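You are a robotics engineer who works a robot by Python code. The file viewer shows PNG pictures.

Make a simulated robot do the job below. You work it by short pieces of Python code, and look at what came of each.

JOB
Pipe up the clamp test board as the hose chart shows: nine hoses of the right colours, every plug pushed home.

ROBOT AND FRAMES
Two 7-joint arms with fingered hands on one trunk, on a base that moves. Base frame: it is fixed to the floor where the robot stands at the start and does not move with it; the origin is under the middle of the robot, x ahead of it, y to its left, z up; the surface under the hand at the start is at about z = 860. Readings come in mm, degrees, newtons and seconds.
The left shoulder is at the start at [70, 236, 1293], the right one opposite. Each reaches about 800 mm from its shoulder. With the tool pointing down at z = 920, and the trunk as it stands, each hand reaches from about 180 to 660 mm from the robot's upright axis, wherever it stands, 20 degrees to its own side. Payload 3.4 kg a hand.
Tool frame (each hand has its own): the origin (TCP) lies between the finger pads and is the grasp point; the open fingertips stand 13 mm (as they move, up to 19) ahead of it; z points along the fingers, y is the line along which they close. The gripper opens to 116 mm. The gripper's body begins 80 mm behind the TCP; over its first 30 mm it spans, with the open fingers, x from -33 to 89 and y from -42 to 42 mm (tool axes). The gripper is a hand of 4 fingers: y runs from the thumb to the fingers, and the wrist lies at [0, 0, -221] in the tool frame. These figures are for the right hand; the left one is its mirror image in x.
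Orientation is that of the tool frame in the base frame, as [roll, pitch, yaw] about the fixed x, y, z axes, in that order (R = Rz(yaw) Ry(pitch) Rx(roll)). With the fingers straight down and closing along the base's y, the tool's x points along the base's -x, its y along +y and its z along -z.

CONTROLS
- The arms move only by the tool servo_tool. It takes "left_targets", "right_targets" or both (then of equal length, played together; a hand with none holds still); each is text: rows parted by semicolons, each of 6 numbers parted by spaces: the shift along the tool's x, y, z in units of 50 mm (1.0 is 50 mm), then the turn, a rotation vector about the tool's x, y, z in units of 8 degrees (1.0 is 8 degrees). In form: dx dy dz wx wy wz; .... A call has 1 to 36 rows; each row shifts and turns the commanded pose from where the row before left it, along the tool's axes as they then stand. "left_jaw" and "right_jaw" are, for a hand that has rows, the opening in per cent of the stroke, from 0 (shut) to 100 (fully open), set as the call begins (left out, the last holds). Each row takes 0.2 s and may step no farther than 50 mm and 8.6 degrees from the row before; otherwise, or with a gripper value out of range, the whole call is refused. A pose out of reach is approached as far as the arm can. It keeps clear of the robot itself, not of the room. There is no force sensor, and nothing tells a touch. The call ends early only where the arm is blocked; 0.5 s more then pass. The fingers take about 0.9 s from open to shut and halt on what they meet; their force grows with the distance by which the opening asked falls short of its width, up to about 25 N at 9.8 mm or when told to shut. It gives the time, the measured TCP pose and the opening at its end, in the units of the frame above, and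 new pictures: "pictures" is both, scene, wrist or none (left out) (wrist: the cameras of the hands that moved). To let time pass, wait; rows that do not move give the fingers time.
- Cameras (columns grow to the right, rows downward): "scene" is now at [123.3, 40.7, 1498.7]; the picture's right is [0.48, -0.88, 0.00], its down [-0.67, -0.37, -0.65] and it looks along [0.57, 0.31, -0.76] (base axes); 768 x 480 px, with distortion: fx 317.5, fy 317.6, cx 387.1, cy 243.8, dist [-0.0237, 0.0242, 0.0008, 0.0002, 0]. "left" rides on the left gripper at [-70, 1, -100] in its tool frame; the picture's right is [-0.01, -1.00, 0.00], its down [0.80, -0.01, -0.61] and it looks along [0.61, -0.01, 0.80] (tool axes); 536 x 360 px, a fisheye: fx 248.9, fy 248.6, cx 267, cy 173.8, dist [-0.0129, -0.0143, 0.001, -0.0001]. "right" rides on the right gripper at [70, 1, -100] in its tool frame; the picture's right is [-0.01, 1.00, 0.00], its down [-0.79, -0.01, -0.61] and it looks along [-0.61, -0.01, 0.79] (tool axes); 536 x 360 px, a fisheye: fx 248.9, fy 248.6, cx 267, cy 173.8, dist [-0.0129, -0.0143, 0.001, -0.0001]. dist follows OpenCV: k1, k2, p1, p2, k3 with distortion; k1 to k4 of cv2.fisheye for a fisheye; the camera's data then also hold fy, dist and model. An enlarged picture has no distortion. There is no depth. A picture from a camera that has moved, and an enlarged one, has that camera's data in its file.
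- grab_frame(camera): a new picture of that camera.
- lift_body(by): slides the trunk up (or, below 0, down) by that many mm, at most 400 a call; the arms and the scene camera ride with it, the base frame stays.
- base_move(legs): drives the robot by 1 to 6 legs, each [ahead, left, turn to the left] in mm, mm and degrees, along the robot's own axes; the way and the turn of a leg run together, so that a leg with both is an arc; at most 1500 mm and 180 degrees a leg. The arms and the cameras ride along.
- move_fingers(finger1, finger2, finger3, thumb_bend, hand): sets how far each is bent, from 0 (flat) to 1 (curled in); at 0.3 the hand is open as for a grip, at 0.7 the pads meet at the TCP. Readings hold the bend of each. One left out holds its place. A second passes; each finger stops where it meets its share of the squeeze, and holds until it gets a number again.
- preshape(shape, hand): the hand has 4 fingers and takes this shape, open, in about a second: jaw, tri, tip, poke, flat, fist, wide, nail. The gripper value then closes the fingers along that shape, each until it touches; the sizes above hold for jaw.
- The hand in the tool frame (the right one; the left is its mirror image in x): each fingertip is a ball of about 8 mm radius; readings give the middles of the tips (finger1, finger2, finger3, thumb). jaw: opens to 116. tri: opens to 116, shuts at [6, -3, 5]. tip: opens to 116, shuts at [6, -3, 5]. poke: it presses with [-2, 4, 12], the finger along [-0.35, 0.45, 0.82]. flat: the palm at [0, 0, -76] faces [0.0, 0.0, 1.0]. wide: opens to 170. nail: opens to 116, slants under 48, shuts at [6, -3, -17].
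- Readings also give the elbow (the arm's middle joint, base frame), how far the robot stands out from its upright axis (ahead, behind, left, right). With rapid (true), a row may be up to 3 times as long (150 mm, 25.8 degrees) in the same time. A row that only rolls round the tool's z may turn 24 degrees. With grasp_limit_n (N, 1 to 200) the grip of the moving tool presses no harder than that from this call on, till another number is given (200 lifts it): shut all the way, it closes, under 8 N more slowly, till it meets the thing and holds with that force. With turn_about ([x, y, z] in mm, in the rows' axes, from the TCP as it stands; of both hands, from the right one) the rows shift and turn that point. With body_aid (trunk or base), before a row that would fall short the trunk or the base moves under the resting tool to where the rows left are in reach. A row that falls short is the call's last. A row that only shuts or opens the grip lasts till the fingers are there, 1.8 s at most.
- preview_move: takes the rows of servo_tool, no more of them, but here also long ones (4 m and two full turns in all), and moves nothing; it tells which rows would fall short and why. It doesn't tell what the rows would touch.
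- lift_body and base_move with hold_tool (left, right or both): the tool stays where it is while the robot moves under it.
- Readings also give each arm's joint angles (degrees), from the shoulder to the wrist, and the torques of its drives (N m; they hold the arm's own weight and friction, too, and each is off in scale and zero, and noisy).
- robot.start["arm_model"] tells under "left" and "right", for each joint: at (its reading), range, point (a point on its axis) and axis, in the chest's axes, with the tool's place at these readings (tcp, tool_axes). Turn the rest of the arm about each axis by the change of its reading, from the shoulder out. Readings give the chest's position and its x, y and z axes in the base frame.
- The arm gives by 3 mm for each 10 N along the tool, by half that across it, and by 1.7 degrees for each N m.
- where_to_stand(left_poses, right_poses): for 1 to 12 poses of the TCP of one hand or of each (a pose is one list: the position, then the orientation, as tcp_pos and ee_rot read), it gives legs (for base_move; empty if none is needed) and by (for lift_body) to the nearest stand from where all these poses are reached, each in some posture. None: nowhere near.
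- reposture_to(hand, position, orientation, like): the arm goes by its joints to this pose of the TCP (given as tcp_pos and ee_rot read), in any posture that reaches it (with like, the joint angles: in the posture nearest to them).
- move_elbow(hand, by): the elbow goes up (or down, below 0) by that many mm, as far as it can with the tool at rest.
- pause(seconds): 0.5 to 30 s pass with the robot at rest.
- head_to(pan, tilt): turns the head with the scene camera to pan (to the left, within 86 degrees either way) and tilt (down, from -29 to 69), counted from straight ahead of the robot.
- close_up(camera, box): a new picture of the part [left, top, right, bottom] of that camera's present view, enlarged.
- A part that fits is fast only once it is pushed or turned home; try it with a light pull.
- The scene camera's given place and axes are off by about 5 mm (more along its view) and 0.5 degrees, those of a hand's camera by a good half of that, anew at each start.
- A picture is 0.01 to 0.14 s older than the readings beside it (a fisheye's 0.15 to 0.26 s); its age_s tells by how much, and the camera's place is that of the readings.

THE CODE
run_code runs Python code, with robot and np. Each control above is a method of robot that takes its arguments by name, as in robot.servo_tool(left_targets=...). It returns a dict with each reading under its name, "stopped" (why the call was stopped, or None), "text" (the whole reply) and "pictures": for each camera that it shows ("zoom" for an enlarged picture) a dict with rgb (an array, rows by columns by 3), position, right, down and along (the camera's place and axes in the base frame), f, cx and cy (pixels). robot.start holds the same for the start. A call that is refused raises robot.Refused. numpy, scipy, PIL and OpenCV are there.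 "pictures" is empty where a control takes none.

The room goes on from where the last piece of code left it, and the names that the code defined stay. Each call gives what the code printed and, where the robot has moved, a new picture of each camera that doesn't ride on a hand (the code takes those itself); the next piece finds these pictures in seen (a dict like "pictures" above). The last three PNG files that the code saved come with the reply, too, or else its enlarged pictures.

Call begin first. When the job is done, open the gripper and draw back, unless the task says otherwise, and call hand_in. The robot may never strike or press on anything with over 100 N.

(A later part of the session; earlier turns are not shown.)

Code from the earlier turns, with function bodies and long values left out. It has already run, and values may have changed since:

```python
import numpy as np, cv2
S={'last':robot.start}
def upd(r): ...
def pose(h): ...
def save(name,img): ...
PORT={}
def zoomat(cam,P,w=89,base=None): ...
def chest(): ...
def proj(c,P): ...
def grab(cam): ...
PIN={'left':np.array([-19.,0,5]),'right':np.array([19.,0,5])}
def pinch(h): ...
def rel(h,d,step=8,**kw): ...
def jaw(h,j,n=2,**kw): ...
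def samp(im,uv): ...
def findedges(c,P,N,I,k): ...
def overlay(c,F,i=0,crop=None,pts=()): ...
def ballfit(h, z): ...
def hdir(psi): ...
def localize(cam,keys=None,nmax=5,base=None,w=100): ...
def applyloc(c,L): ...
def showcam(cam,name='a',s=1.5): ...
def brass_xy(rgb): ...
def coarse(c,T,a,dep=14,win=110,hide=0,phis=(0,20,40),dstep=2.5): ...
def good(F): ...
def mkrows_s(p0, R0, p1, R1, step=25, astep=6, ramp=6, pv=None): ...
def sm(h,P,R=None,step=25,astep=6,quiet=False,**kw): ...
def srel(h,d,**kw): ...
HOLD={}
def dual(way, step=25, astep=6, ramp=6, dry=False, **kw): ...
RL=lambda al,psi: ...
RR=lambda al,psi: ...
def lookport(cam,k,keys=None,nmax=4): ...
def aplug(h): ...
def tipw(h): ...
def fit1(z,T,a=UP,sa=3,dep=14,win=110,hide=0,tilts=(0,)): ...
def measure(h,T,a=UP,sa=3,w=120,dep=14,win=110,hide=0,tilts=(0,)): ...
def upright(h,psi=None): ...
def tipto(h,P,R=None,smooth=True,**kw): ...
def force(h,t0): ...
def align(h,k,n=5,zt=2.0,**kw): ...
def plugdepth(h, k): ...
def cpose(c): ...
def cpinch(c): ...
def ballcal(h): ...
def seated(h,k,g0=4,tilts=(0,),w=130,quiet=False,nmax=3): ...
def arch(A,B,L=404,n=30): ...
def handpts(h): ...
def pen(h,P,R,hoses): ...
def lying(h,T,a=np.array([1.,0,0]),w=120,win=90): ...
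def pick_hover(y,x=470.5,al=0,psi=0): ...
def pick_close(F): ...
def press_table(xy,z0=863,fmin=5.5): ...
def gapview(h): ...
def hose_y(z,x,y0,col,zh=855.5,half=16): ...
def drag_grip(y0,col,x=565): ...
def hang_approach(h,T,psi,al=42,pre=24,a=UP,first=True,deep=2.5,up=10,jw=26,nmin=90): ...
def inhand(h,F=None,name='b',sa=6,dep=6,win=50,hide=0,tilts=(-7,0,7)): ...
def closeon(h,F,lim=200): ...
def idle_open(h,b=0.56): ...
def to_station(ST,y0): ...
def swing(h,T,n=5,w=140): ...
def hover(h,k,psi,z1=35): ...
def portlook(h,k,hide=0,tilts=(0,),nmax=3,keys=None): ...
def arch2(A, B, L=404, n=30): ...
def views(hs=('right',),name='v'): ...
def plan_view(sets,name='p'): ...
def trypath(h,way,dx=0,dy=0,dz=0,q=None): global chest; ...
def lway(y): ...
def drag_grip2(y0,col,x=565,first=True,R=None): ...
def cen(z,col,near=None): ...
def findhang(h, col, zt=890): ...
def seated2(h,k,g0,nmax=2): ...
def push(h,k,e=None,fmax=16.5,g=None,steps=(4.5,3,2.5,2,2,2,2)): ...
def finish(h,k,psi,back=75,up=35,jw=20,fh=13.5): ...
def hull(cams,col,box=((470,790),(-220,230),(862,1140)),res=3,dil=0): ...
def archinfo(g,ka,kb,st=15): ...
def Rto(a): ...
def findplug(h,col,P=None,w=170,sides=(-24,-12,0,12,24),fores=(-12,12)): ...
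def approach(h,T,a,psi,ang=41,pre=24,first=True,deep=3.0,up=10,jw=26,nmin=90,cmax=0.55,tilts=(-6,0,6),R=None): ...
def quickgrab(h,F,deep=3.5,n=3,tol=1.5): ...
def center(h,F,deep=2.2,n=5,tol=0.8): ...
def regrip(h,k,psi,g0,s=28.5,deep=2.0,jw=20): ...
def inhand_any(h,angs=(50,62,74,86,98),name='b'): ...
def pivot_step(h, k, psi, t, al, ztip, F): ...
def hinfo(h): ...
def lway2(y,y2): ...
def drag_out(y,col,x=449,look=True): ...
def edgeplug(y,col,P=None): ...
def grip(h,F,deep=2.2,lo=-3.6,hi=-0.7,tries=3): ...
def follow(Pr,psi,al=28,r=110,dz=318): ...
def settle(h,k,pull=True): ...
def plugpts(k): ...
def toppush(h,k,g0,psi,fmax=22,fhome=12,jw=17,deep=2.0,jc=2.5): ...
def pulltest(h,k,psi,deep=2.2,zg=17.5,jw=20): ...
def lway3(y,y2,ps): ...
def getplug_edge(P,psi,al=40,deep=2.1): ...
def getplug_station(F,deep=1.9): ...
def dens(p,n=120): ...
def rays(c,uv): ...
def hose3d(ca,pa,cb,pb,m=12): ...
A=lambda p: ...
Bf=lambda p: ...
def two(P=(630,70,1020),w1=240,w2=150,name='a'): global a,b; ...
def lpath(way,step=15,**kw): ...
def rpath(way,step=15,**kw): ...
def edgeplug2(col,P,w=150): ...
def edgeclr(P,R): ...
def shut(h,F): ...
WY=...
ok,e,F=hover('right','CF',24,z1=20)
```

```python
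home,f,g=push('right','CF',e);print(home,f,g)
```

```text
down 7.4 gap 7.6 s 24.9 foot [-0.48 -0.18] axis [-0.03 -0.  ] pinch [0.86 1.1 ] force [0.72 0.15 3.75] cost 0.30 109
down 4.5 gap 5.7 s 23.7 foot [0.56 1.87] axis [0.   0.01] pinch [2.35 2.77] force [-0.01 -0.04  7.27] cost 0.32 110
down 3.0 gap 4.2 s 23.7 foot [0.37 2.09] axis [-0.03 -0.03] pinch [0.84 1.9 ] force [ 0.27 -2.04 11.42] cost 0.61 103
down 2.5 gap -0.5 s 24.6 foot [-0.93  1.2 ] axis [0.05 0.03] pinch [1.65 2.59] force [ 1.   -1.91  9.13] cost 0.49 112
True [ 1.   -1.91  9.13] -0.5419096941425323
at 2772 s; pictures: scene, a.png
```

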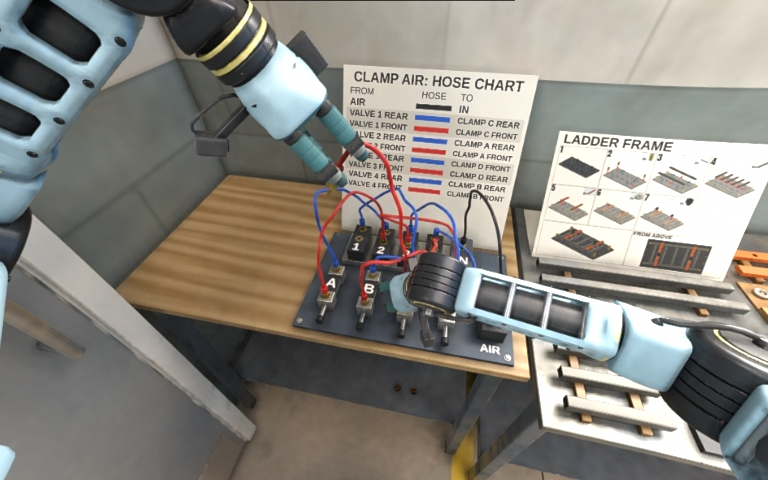

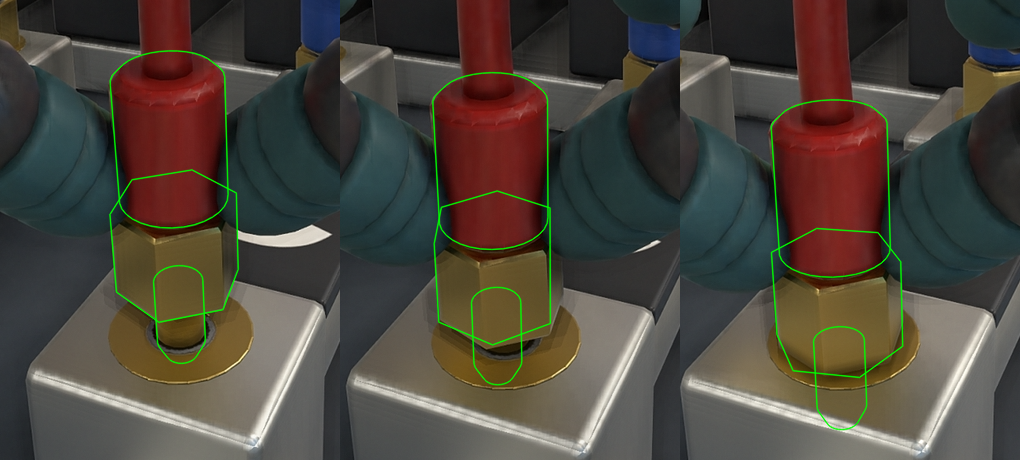

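```python
print(finish('right','CF',24,back=0,jw=22,fh=14));print(S['last']['right_fingertips'])
```

```text
press 11.0 pinch z 12.7 gap 0.6
  press 13.1 pinch z 12.7 gap 0.6
  press 15.3 pinch z 12.6 gap -0.2
pressed 15.3
CF gap 0.2 foot [-0.98  0.29  0.74] axis [-0.01 -0.    1.  ] cost 0.25 114 [] pinch [ 1.    2.08 14.75]
pull -5.8
held True
CF gap -0.7 foot [-0.73  0.6  -0.34] axis [0.01 0.01 1.  ] cost 0.19 156 [] pinch [ 1.24  2.71 13.41]
True
[[19.4, 18.5, 4.2], [-18.9, 21.4, 4.6], [-19.4, -21.3, 5.1], [19.6, -19.3, 3.5]]
at 2780 s; pictures: scene, b.png
```

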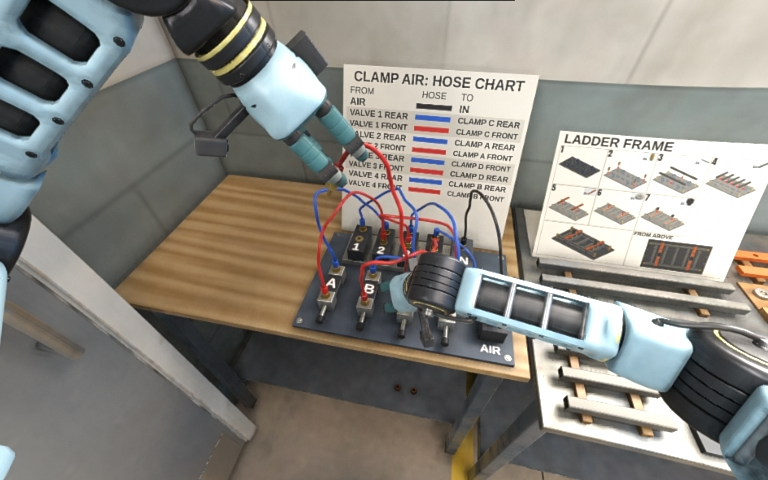

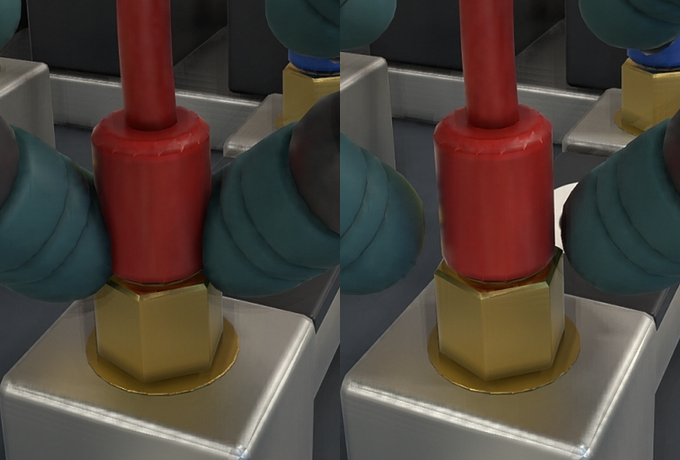

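```python
rpath([([478,-38,925],RR(33,24)),([440,-50,955],RR(33,24))],step=9);v1=grab('right')['rgb'][::-1,::-1];save('v',v1)
rpath([([420,-90,1050],RR(35,32)),([425,-200,1110],RR(35,55)),([440,-328,1120],RR(35,80))],step=20);jaw('right',100,3)
z,F=inhand('left',name='b',tilts=(-6,0,4));two((590,30,1030),260,200)
```

```text
max span 346 rows 16
L [ 460.64   65.25 1239.7 ] [ 0.01 -0.29  0.  ] [ 91.  50. -51. 113.  99. -94. -76.] clear 72 
R [439.54 -51.87 955.42] [-0.46 -1.87  0.42] [  67.   26.  -87.  121. -142.   83.  160.]
max span 412 rows 23
L [ 462.64   62.35 1240.  ] [ 2.  -2.9  0.3] [ 91.  50. -51. 113. 100. -95. -76.] clear 74 
R [ 439.51 -324.96 1121.22] [-0.49  3.04  1.22] [ 70.  81. -53. 115. -61.  81.  45.]
left in hand: angle 55.7 side 0.2 s 27.1 out -3.7 lat 1.5 cost 0.22 161
at 2791 s; pictures: scene, v.png, b.png, a.png
```

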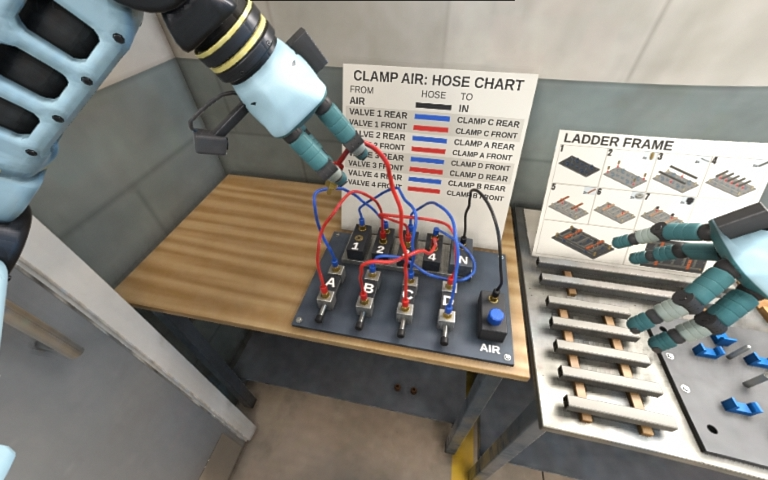

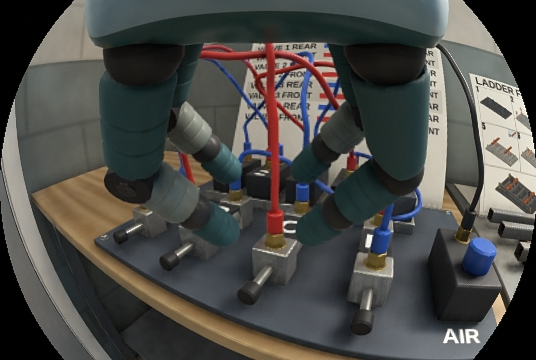

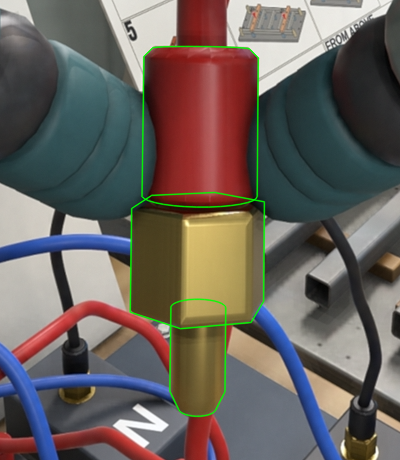

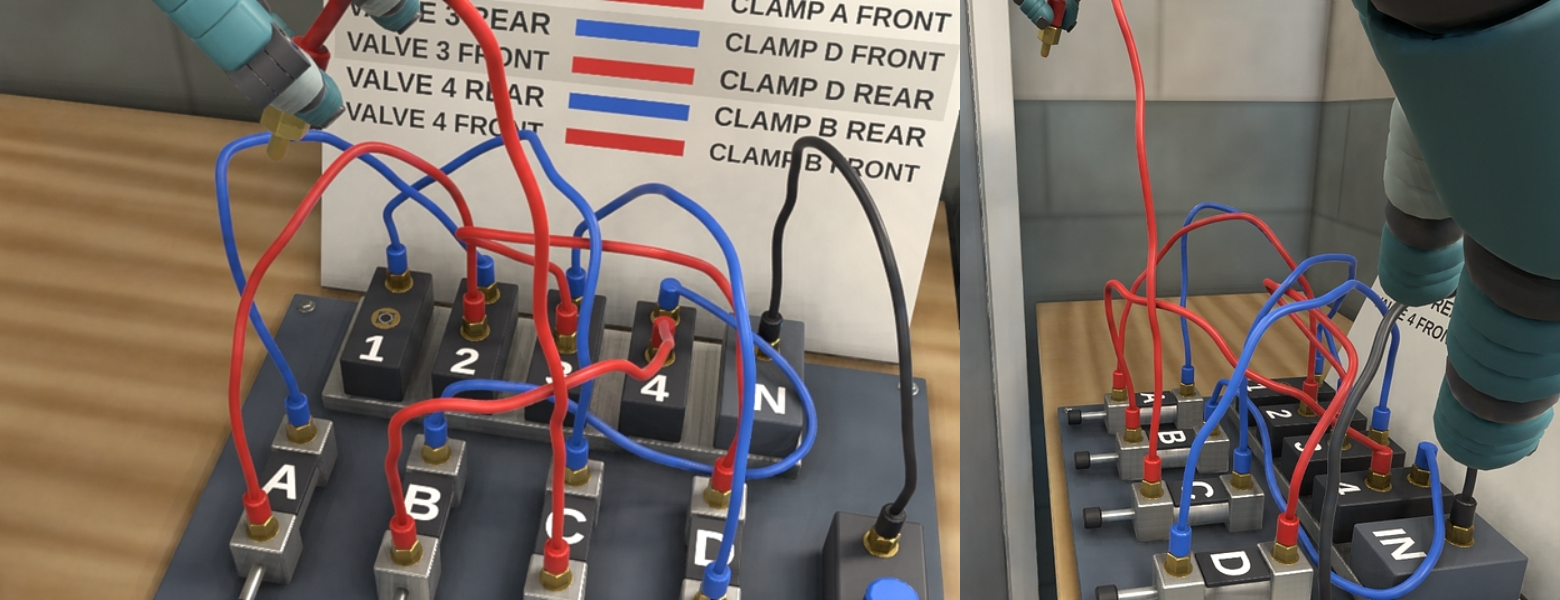

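```python
sm('left',[468,85,1192],RL(36,-60),step=12)
r=upd(robot.base_move(legs=[[90,0,0]]));print(r['stopped'],pinch('left'),pinch('right'),chest()[0]);cp,cR=chest()
way=[([640,120,1160],RL(42,-66)),([700,152,1118],RL(48,-66)),([708,158,1045],RL(54,-66)),([698,140,992],RL(55,-66))]
trypath('left',way+[([686,113,925],RL(56,-66))])
lpath(way[:2],step=10);z,F=inhand('left',name=None,tilts=(-6,0,4));two((620,70,1040),220,170);views(('left',))
```

```text
left pinch [ 467.21   89.38 1192.53] err [-0.79  4.38  0.53] q [ 79.  61. -49. 118. 102. -84. -92.] clear 58
None [ 560.01   89.58 1193.43] [ 532.91 -325.16 1120.52] [ 112.7  -69.8 1240.6]
   [ 640  120 1160] [  72.   57.  -49.   98.  103.  -79. -117.] 0.0 51 [ 344.  382. 1209.]
   [ 700  152 1118] [  67.   53.  -49.   82.  106.  -75. -134.] 0.0 66 [ 355.  369. 1188.]
   [ 708  158 1045] [  55.   53.  -46.   79.  110.  -65. -146.] 0.0 61 [ 339.  371. 1155.]
   [698 140 992] [  48.   53.  -47.   81.  111.  -59. -150.] 0.0 61 [ 329.  369. 1134.]
   [686 113 925] [  41.   49.  -49.   80.  110.  -51. -155.] 0.0 73 [ 322.  358. 1106.]
max span 506 rows 23
L [ 696.87  146.73 1115.63] [-3.13 -5.27 -2.37] [  66.   53.  -48.   84.  104.  -74. -133.] clear 65 
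R [ 531.12 -325.93 1119.7 ] [-1.8  -0.78 -0.82] [ 69.  81. -54. 115. -62.  81.  45.]
left in hand: angle 58.9 side 0.6 s 27.3 out -2.9 lat 1.8 cost 0.27 200
at 2801 s; pictures: scene, a.png, v.png
```

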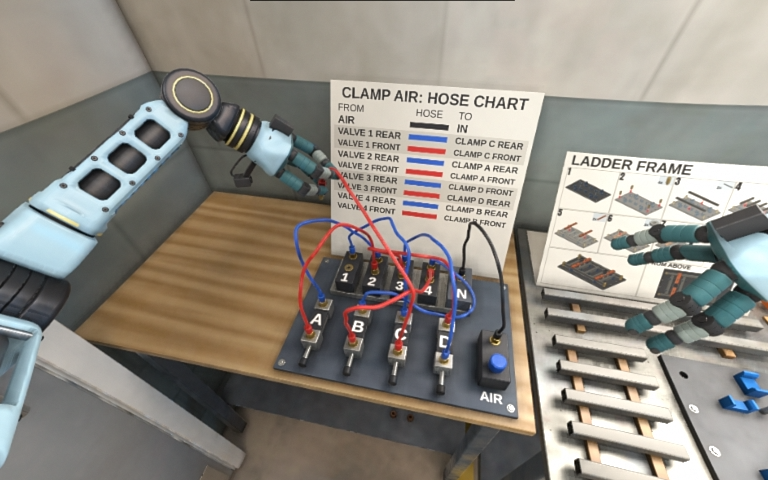

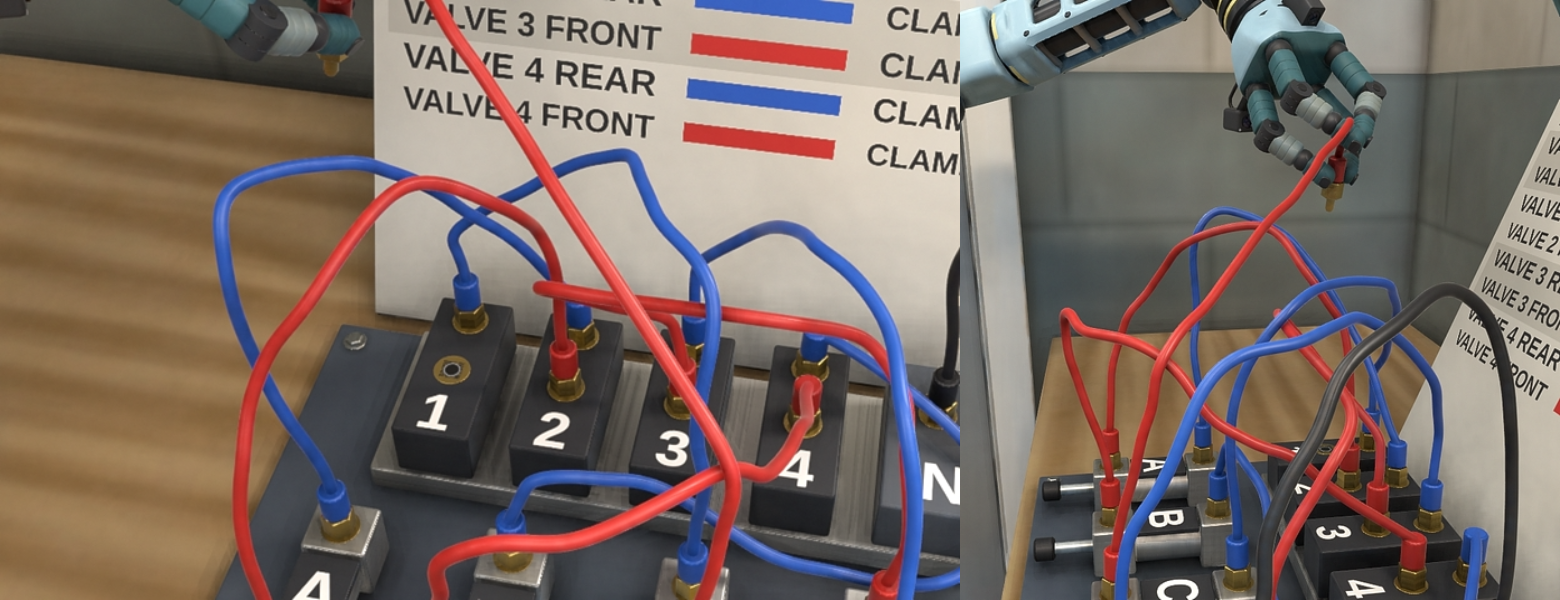

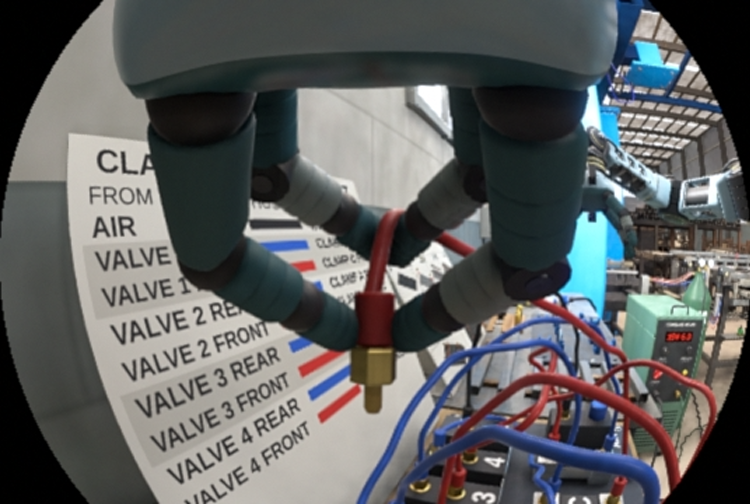

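```python
lpath([([704,150,1060],RL(53,-66)),([700,142,1010],RL(55,-66))],step=8);z,F=inhand('left',name='b',tilts=(-6,-3,0));two((620,70,1020),200,150);views(('left',))
```

```text
max span 509 rows 19
L [ 702.17  144.78 1011.9 ] [2.17 2.78 1.9 ] [  50.   53.  -46.   82.  110.  -60. -148.] clear 60 
R [ 531.91 -324.16 1121.02] [0.8  1.78 1.32] [ 69.  81. -54. 115. -62.  81.  45.]
left in hand: angle 57.2 side 0.5 s 26.6 out -3.0 lat 1.8 cost 0.29 208
at 2806 s; pictures: scene, b.png, a.png, v.png
```

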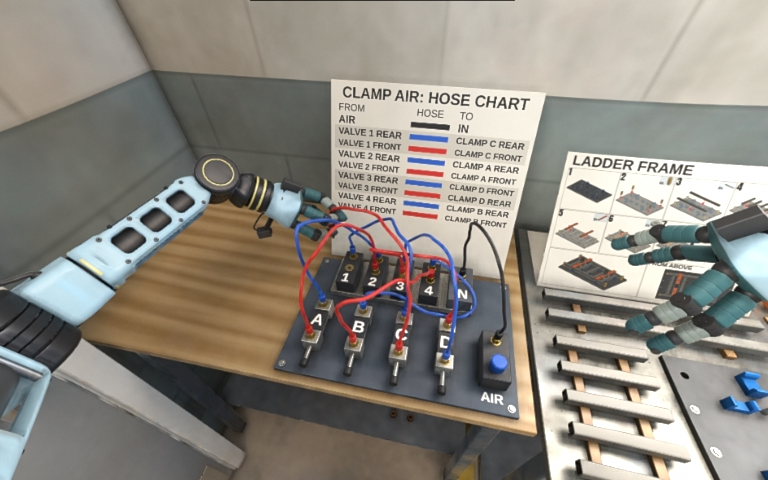

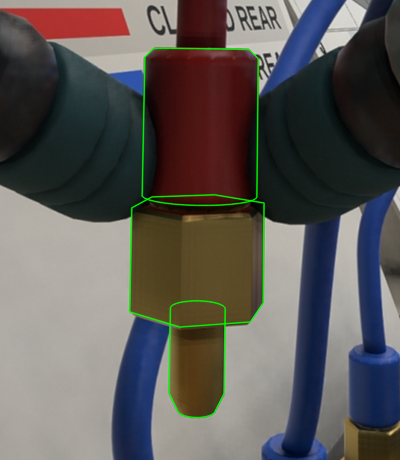

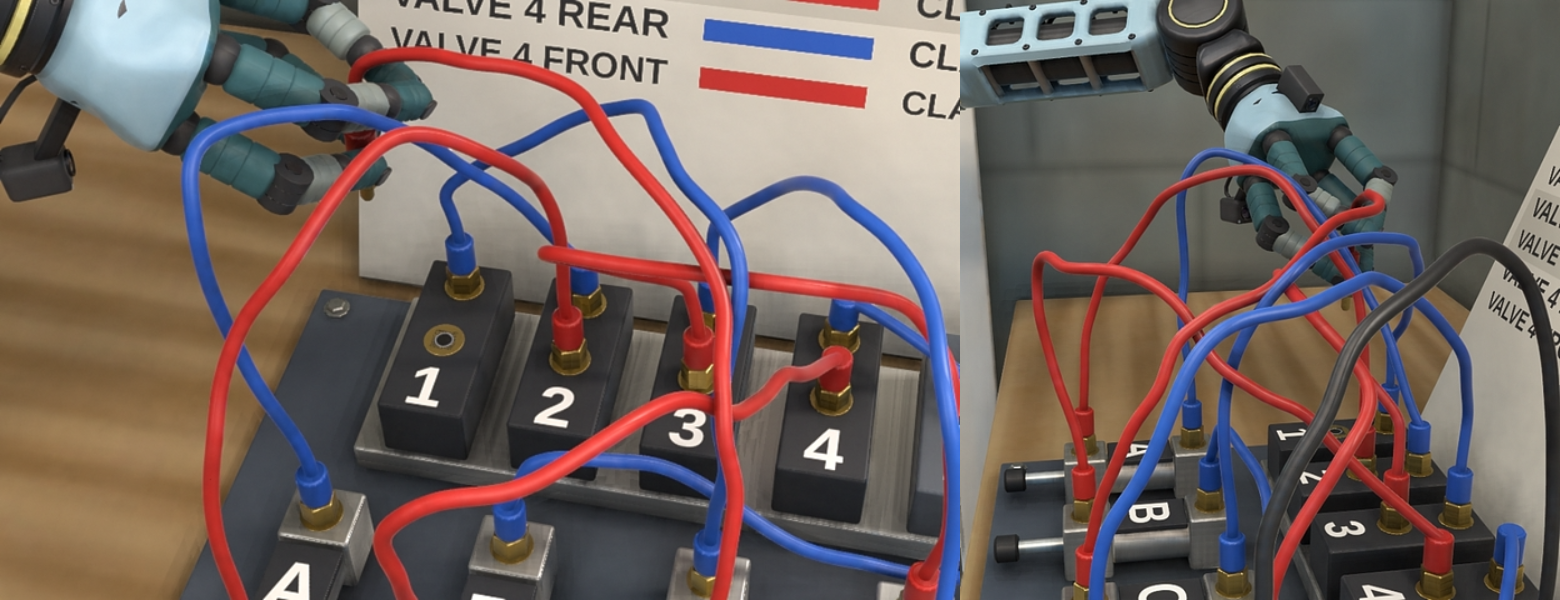

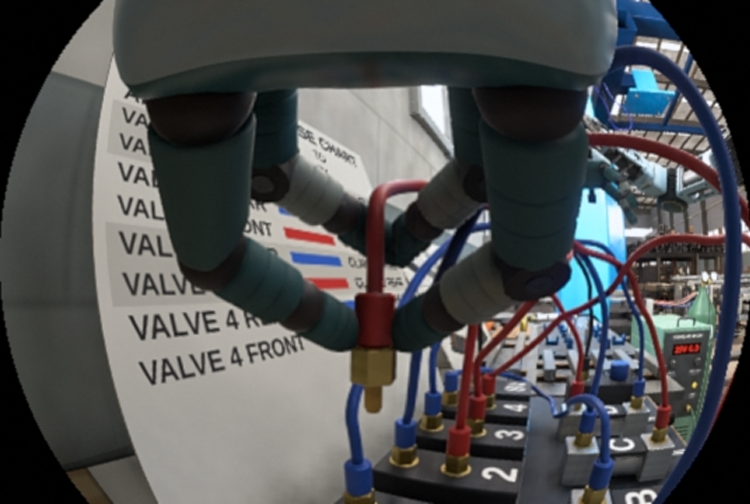

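```python
lpath([([694,130,972],RL(56,-66))],step=7)
ok,e,F=hover('left','V1F',-66,z1=20);print(ok,e,hinfo('left'));views(('left',));two((640,80,1000),180,140,name='c')
```

```text
max span 511 rows 12
L [694.5  129.51 972.18] [ 0.5  -0.49  0.18] [  44.   53.  -47.   83.  111.  -55. -152.] clear 62 
R [ 531.91 -324.16 1121.02] [0. 0. 0.] [ 69.  81. -54. 115. -62.  81.  44.]
left pinch [688.62 111.09 958.36] err [-0.2   0.48 -0.12] q [  42.   52.  -47.   85.  110.  -52. -151.] clear 65
left in hand: angle 55.0 side 0.4 s 27.0 out -3.4 lat 2.0 cost 0.34 210
left pinch [690.39 111.03 945.68] err [ 1.19  0.74 -0.25] q [  43.   50.  -49.   83.  108.  -53. -151.] clear 71
tip-port [-0.01 -2.45  7.31] axis [ 0.02 -0.04  1.  ] cost 0.33 186 ['V1F'] res 0.00
tip-port [ 0.69 -2.27  2.35] axis [ 0.02 -0.04  1.  ] cost 0.42 188 ['V1F'] res 0.00
tip-port [0.03 1.15 2.01] axis [ 0.02 -0.04  1.  ] cost 0.52 191 ['V1F'] res 0.00
BAD FIT
False [0.03 1.15 2.01] angle 57.6 s 27.1 out -2.7 lat 1.8
at 2817 s; pictures: scene, a.png, v.png, c.png
```

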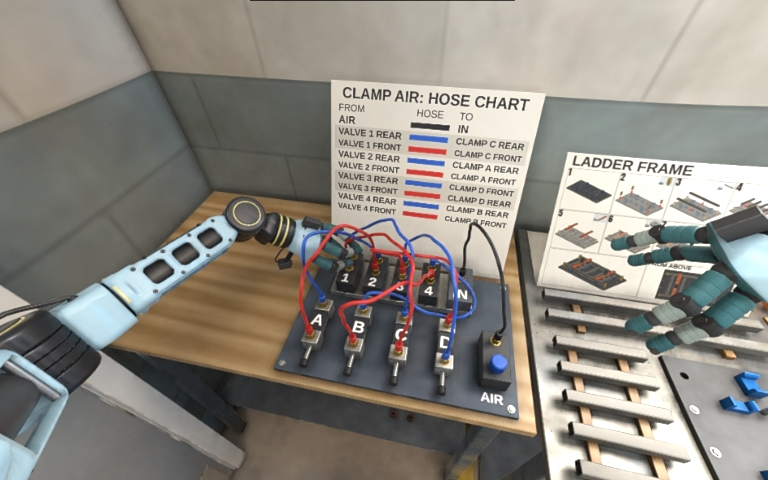

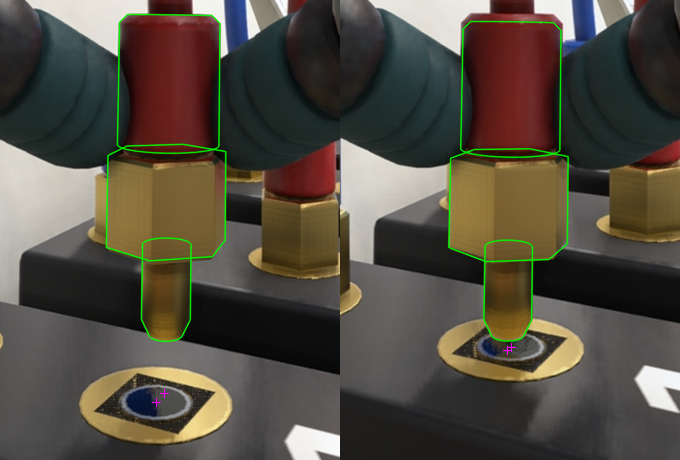

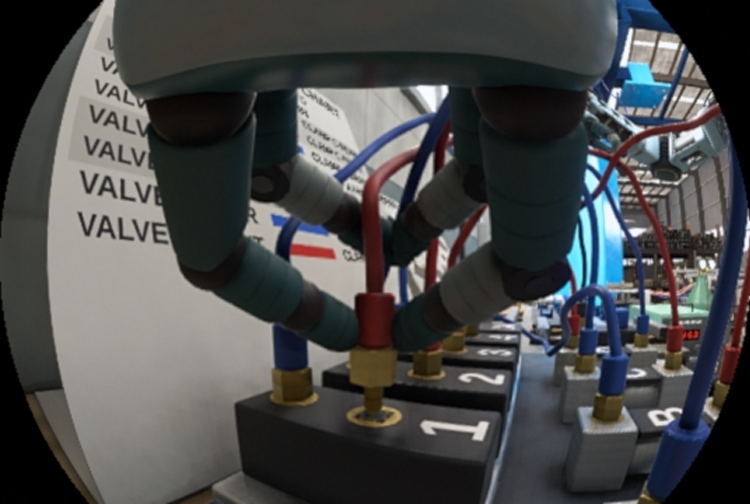

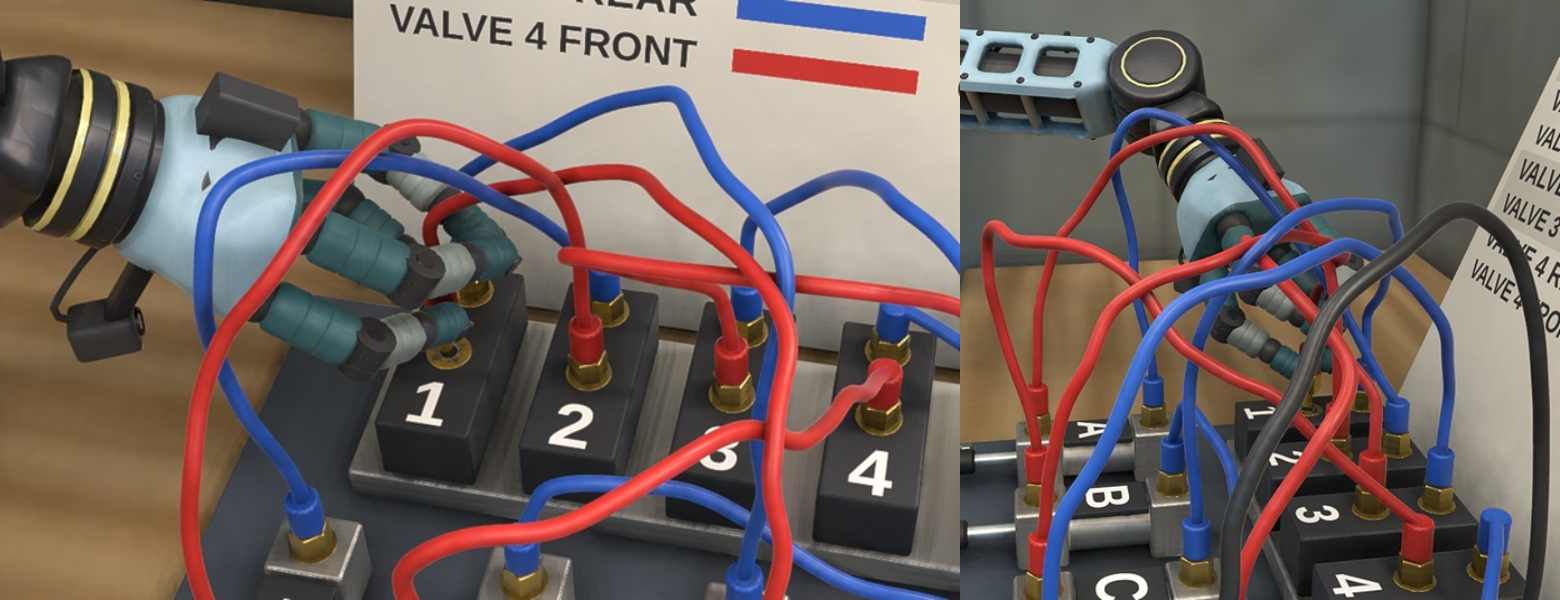

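```python
z=zoomat('left',pinch('left')-[0,0,6],w=100);p,R=cpose(z);best=None
for ang in (50,53,56,59):
    at=np.array([np.sin(np.radians(ang)),0,-np.cos(np.radians(ang))]);fw=np.array([np.cos(np.radians(ang)),0,np.sin(np.radians(ang))]);Tt=PIN['left']+[0,1.8,0]-27*at-3.3*fw
    F=fit1(z,p+R@Tt,R@at,sa=3,dep=2.5,win=20,tilts=(0,));a2=R.T@F['a'];print(ang,'->%.1f'%np.degrees(np.arctan2(a2[0],-a2[2])),'cost %.2f'%F['cost'],F['ne'],F['sc'],F['T'])
    if best is None or F['sc']>best['sc']: best=F
HOLD['left']=(R.T@(best['T']-p),R.T@best['a']);print(hinfo('left'));save('b',overlay(z,best,crop=(300,500)))
for i in range(2): e,im,F=portlook('left','V1F',tilts=(-3,0,3))
save('a',im[20:480,100:440])
```

```text
50 ->55.3 cost 0.39 248 150.51464014106094 [686.59 116.61 914.79]
53 ->57.5 cost 0.48 247 128.88018982268022 [687.56 114.35 913.64]
56 ->57.5 cost 0.48 247 127.80697310095539 [687.54 114.36 913.64]
59 ->57.6 cost 0.49 248 125.27281205462371 [687.54 114.42 913.67]
angle 55.3 s 26.8 out -3.7 lat 1.7
tip-port [-1.05  3.53  3.19] axis [ 0.02 -0.03  1.  ] cost 0.38 188 ['V1F'] res 0.00
tip-port [-1.    3.4   3.12] axis [ 0.02 -0.03  1.  ] cost 0.35 190 ['V1F'] res 0.00
at 2817 s; pictures: b.png, a.png
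```

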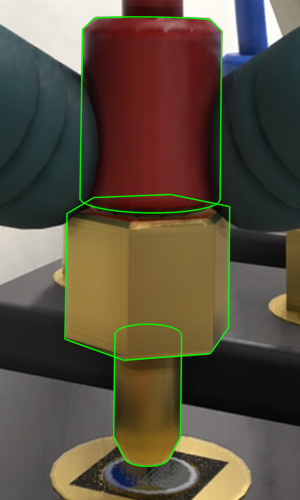

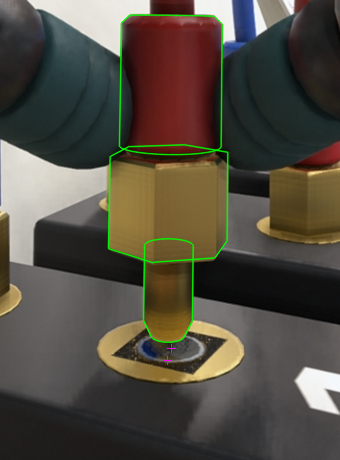

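```python
s1=zoomat('scene',PORT['V1F']+[0,0,5],w=32);s2=zoomat('right',PORT['V1F']+[0,0,8],w=24)
save('a',np.hstack([s1['rgb'],cv2.resize(s2['rgb'][::-1,::-1],(480,480))]))
for c in (s1,s2): print(proj(c,np.array([PORT['V1F'],PORT['V1F']+[0,0,3],PORT['V1F']+[0,3,3],PORT['V1F']+[3,0,3]])).round(1),c['rgb'].shape)
```

```text
[[387.6 262.3]
 [385.7 248.5]
 [365.1 245.8]
 [391.2 232.6]] (480, 768, 3)
[[270.3 244.5]
 [270.  253.4]
 [272.8 257.5]
 [260.5 254.1]] (536, 536, 3)
at 2817 s; pictures: a.png
```

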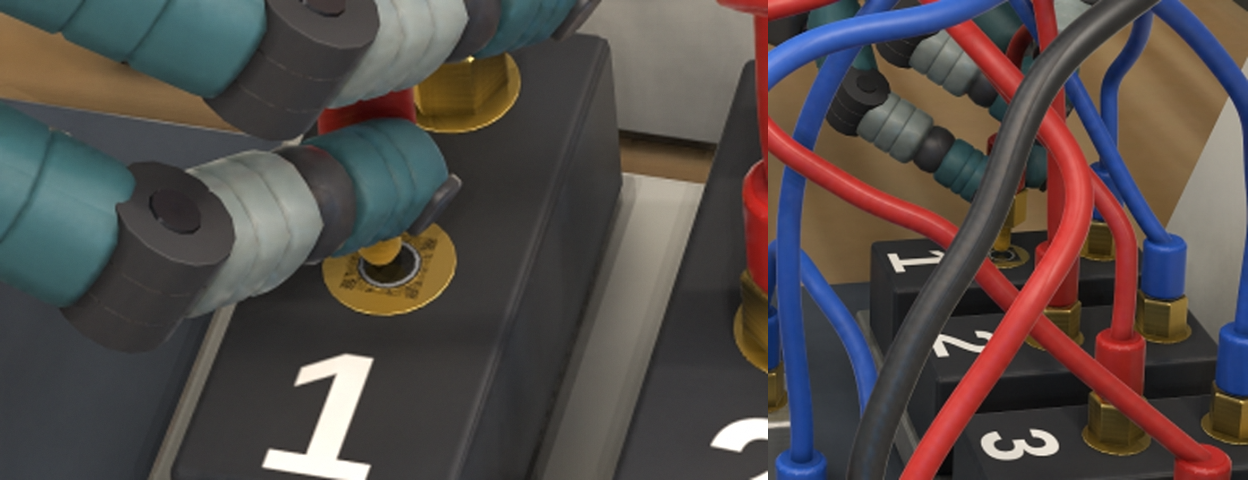

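```python
rel('left',[0.2,-1.2,-0.5],step=2);upd(robot.pause(seconds=0.6))
s1=zoomat('scene',PORT['V1F']+[0,0,5],w=32);e,im,F=portlook('left','V1F',tilts=(0,))
save('a',np.hstack([s1['rgb'][:460],im[20:480,100:440]]))
```

```text
tip-port [-0.51  1.58  2.28] axis [ 0.02 -0.02  1.  ] cost 0.32 193 ['V1F'] res 0.00
at 2818 s; pictures: scene, a.png
```

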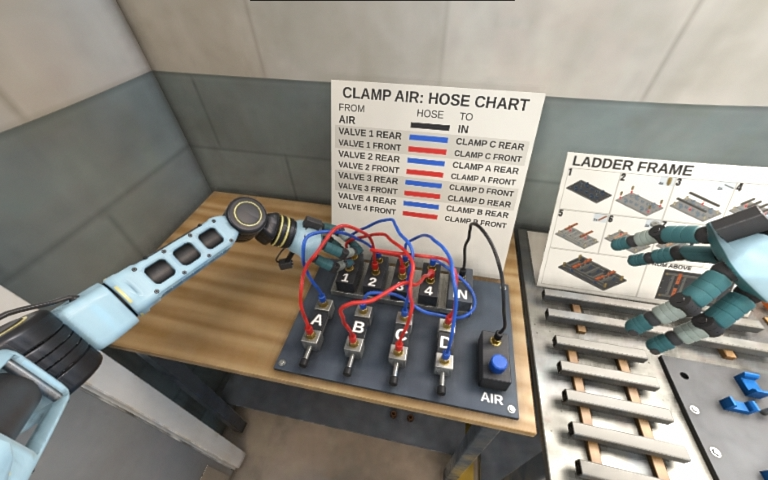

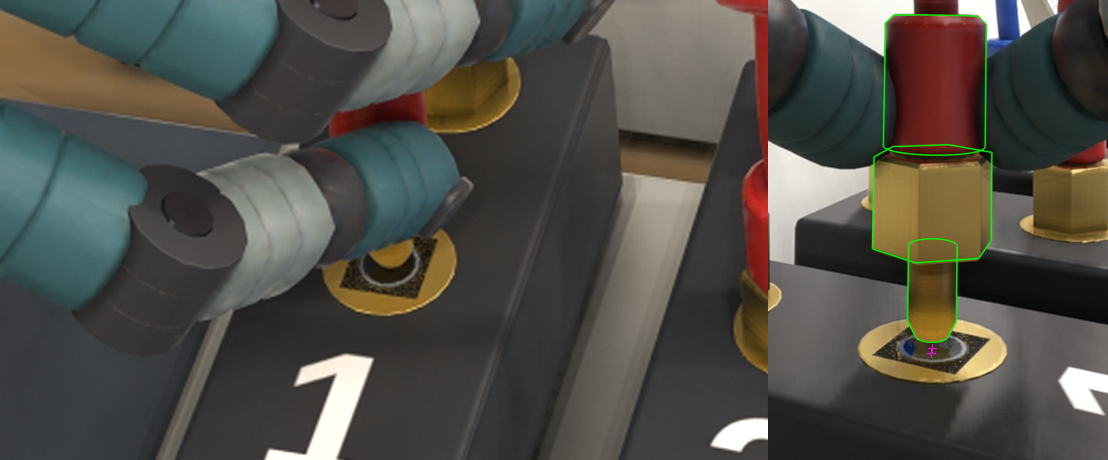

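```python
home,f,g=push('left','V1F',np.array([0,0,1.8]),steps=(4.0,3,2.5,2,2,2));print(home,f,g)
```

```text
down 6.8 gap 8.1 s 26.5 foot [ 0.02 -0.2 ] axis [-0.01  0.  ] pinch [ 2.43 -1.9 ] force [-0.37  0.52  4.72] cost 0.39 142
down 4.0 gap 5.7 s 26.9 foot [ 0.54 -1.4 ] axis [ 0.02 -0.08] pinch [ 2.17 -1.92] force [-0.14  0.39  6.28] cost 0.43 153
down 3.0 gap 4.8 s 26.8 foot [-0.62  0.84] axis [-0.01  0.01] pinch [ 1.49 -0.95] force [-0.5   0.17 10.93] cost 0.41 149
down 2.5 gap 1.2 s 27.2 foot [-0.11  0.18] axis [ 0.01 -0.06] pinch [ 1.36 -0.2 ] force [ 0.25 -0.27  9.15] cost 0.48 152
down 2.0 gap -0.0 s 26.4 foot [ 0.72 -1.7 ] axis [ 0.02 -0.09] pinch [ 2.06 -1.07] force [-1.02  0.94 10.34] cost 0.42 156
True [-1.02  0.94 10.34] -0.046555111085808676
at 2824 s; pictures: scene, a.png
```

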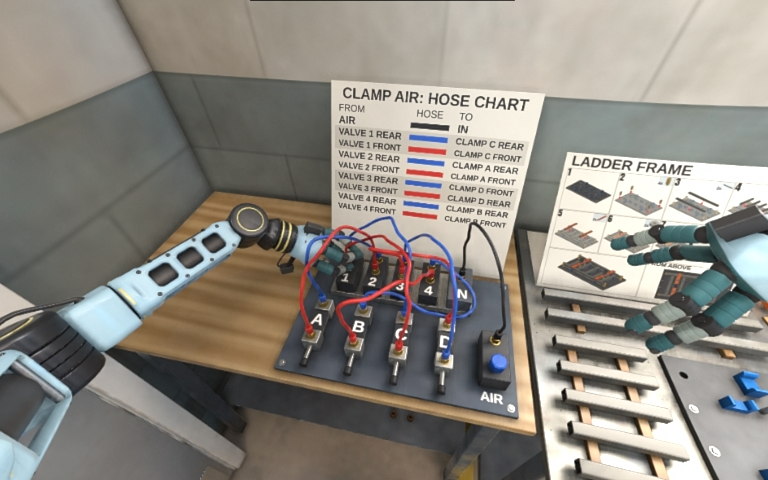

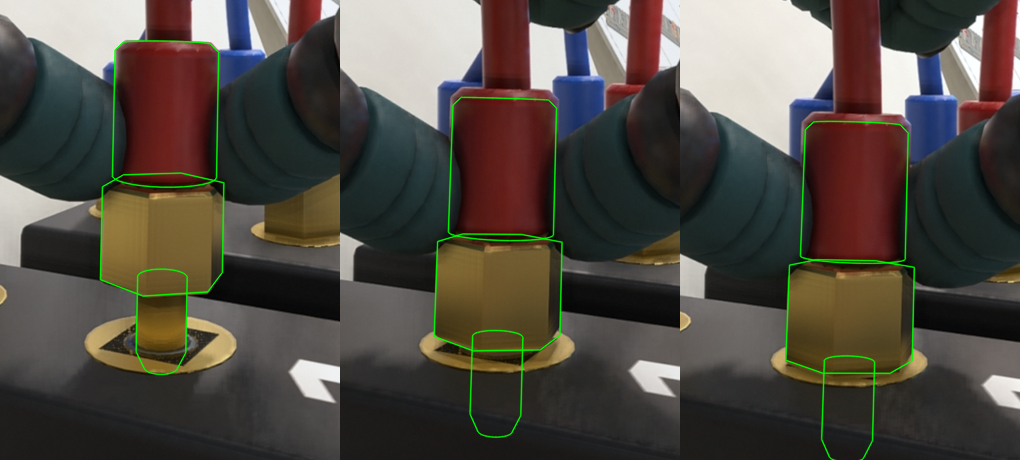

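```python
print(finish('left','V1F',-66,back=0,jw=19,fh=14));upd(robot.pause(seconds=0.8));print(S['last']['left_fingertips']);views(('left',));two((640,80,1000),180,140,name='c')
```

```text
press 14.0 pinch z 14.9 gap -0.2
pressed 14.0
V1F gap 0.2 foot [ 0.65 -1.19 -0.26] axis [ 0.03 -0.05  1.  ] cost 0.39 152 ['V1F'] pinch [ 2.56 -0.63 17.04]
pull -5.9
held True
V1F gap -0.4 foot [-0.12  1.44  0.03] axis [ 0.01 -0.04  1.  ] cost 0.17 157 [] pinch [ 1.95 -1.97 16.27]
True
[[-18.9, 18.8, 4.7], [19.4, 18.1, 4.7], [18.7, -19.8, 5.3], [-19.8, -19.0, 4.6]]
at 2833 s; pictures: scene, b.png, v.png, c.png
```

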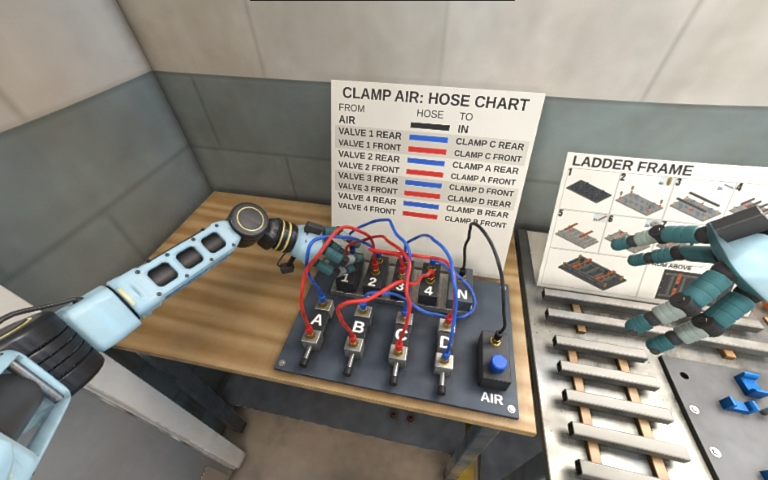

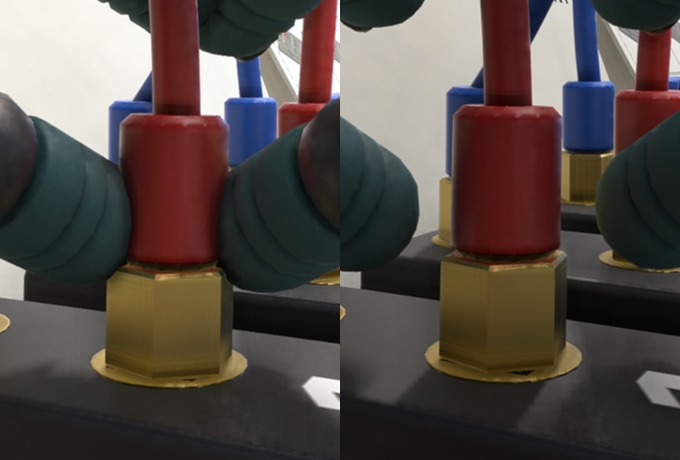

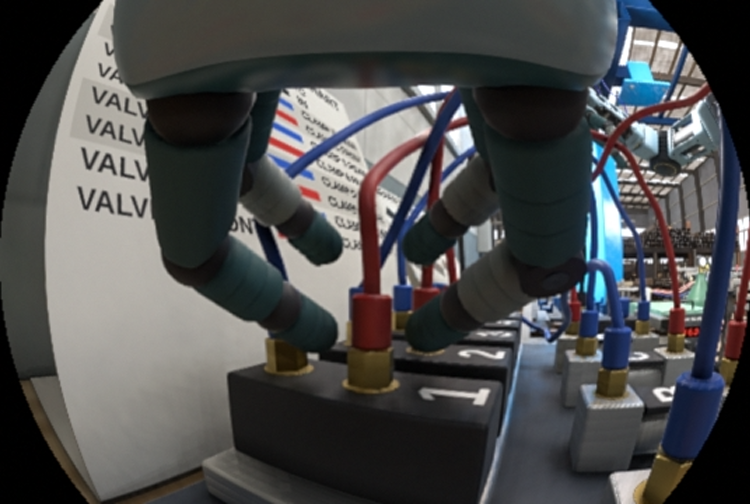

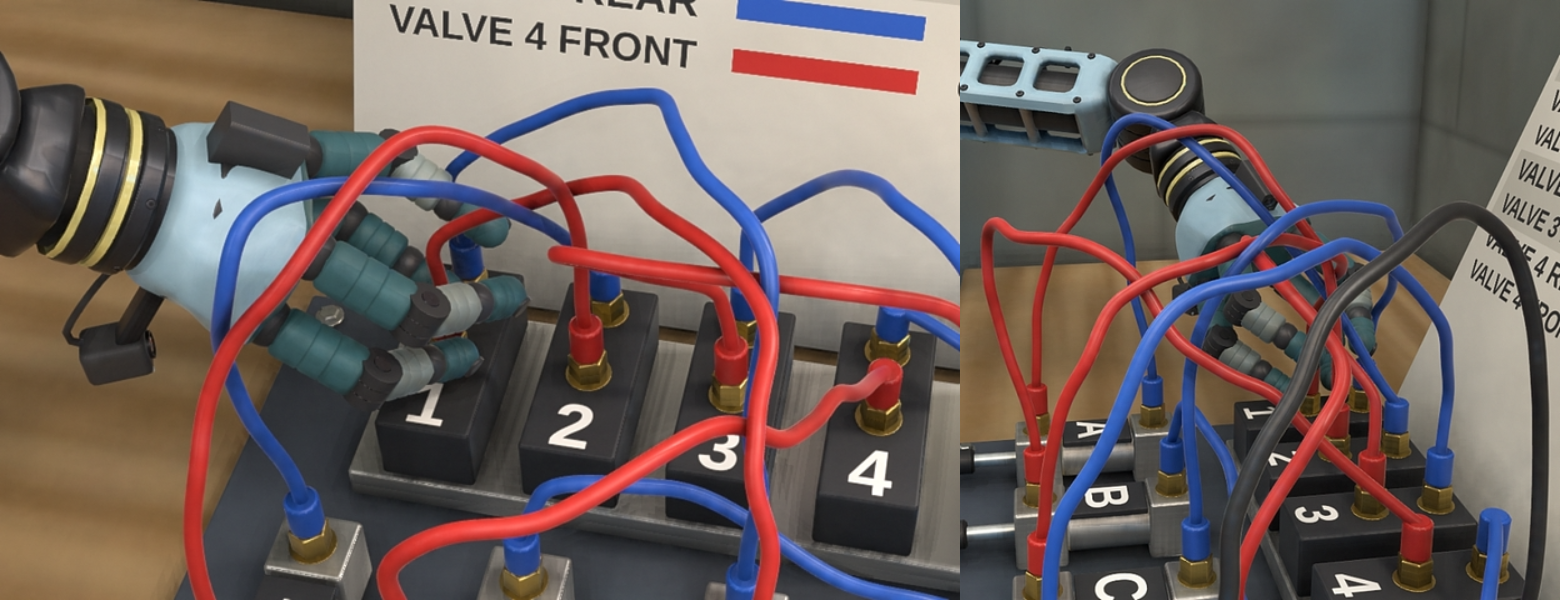

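```python
R=pose('left')[1];cp,cR=chest();P0=pinch('left')
way=[(P0+[-12,34,4],R),(P0+[-8,75,14],R),([690,235,975],R)]
trypath('left',way);lpath(way,step=9);two((640,80,1000),220,170);views(('left',))
```

```text
[675. 146. 931.] [  39.   54.  -47.   81.  114.  -54. -158.] 0.0 58 [ 310.  372. 1118.]
   [679. 187. 941.] [  40.   55.  -45.   76.  117.  -60. -163.] 0.0 53 [ 308.  377. 1125.]
   [690 235 975] [  45.   56.  -43.   68.  119.  -68. -166.] 0.0 50 [ 316.  380. 1140.]
max span 600 rows 21
L [690.3  235.61 973.77] [ 0.3   0.61 -1.23] [  45.   57.  -43.   69.  119.  -68. -165.] clear 48 
R [ 530.99 -324.43 1121.2 ] [0.  0.4 0.1] [ 69.  81. -54. 115. -62.  81.  45.]
at 2838 s; pictures: scene, a.png, v.png
```

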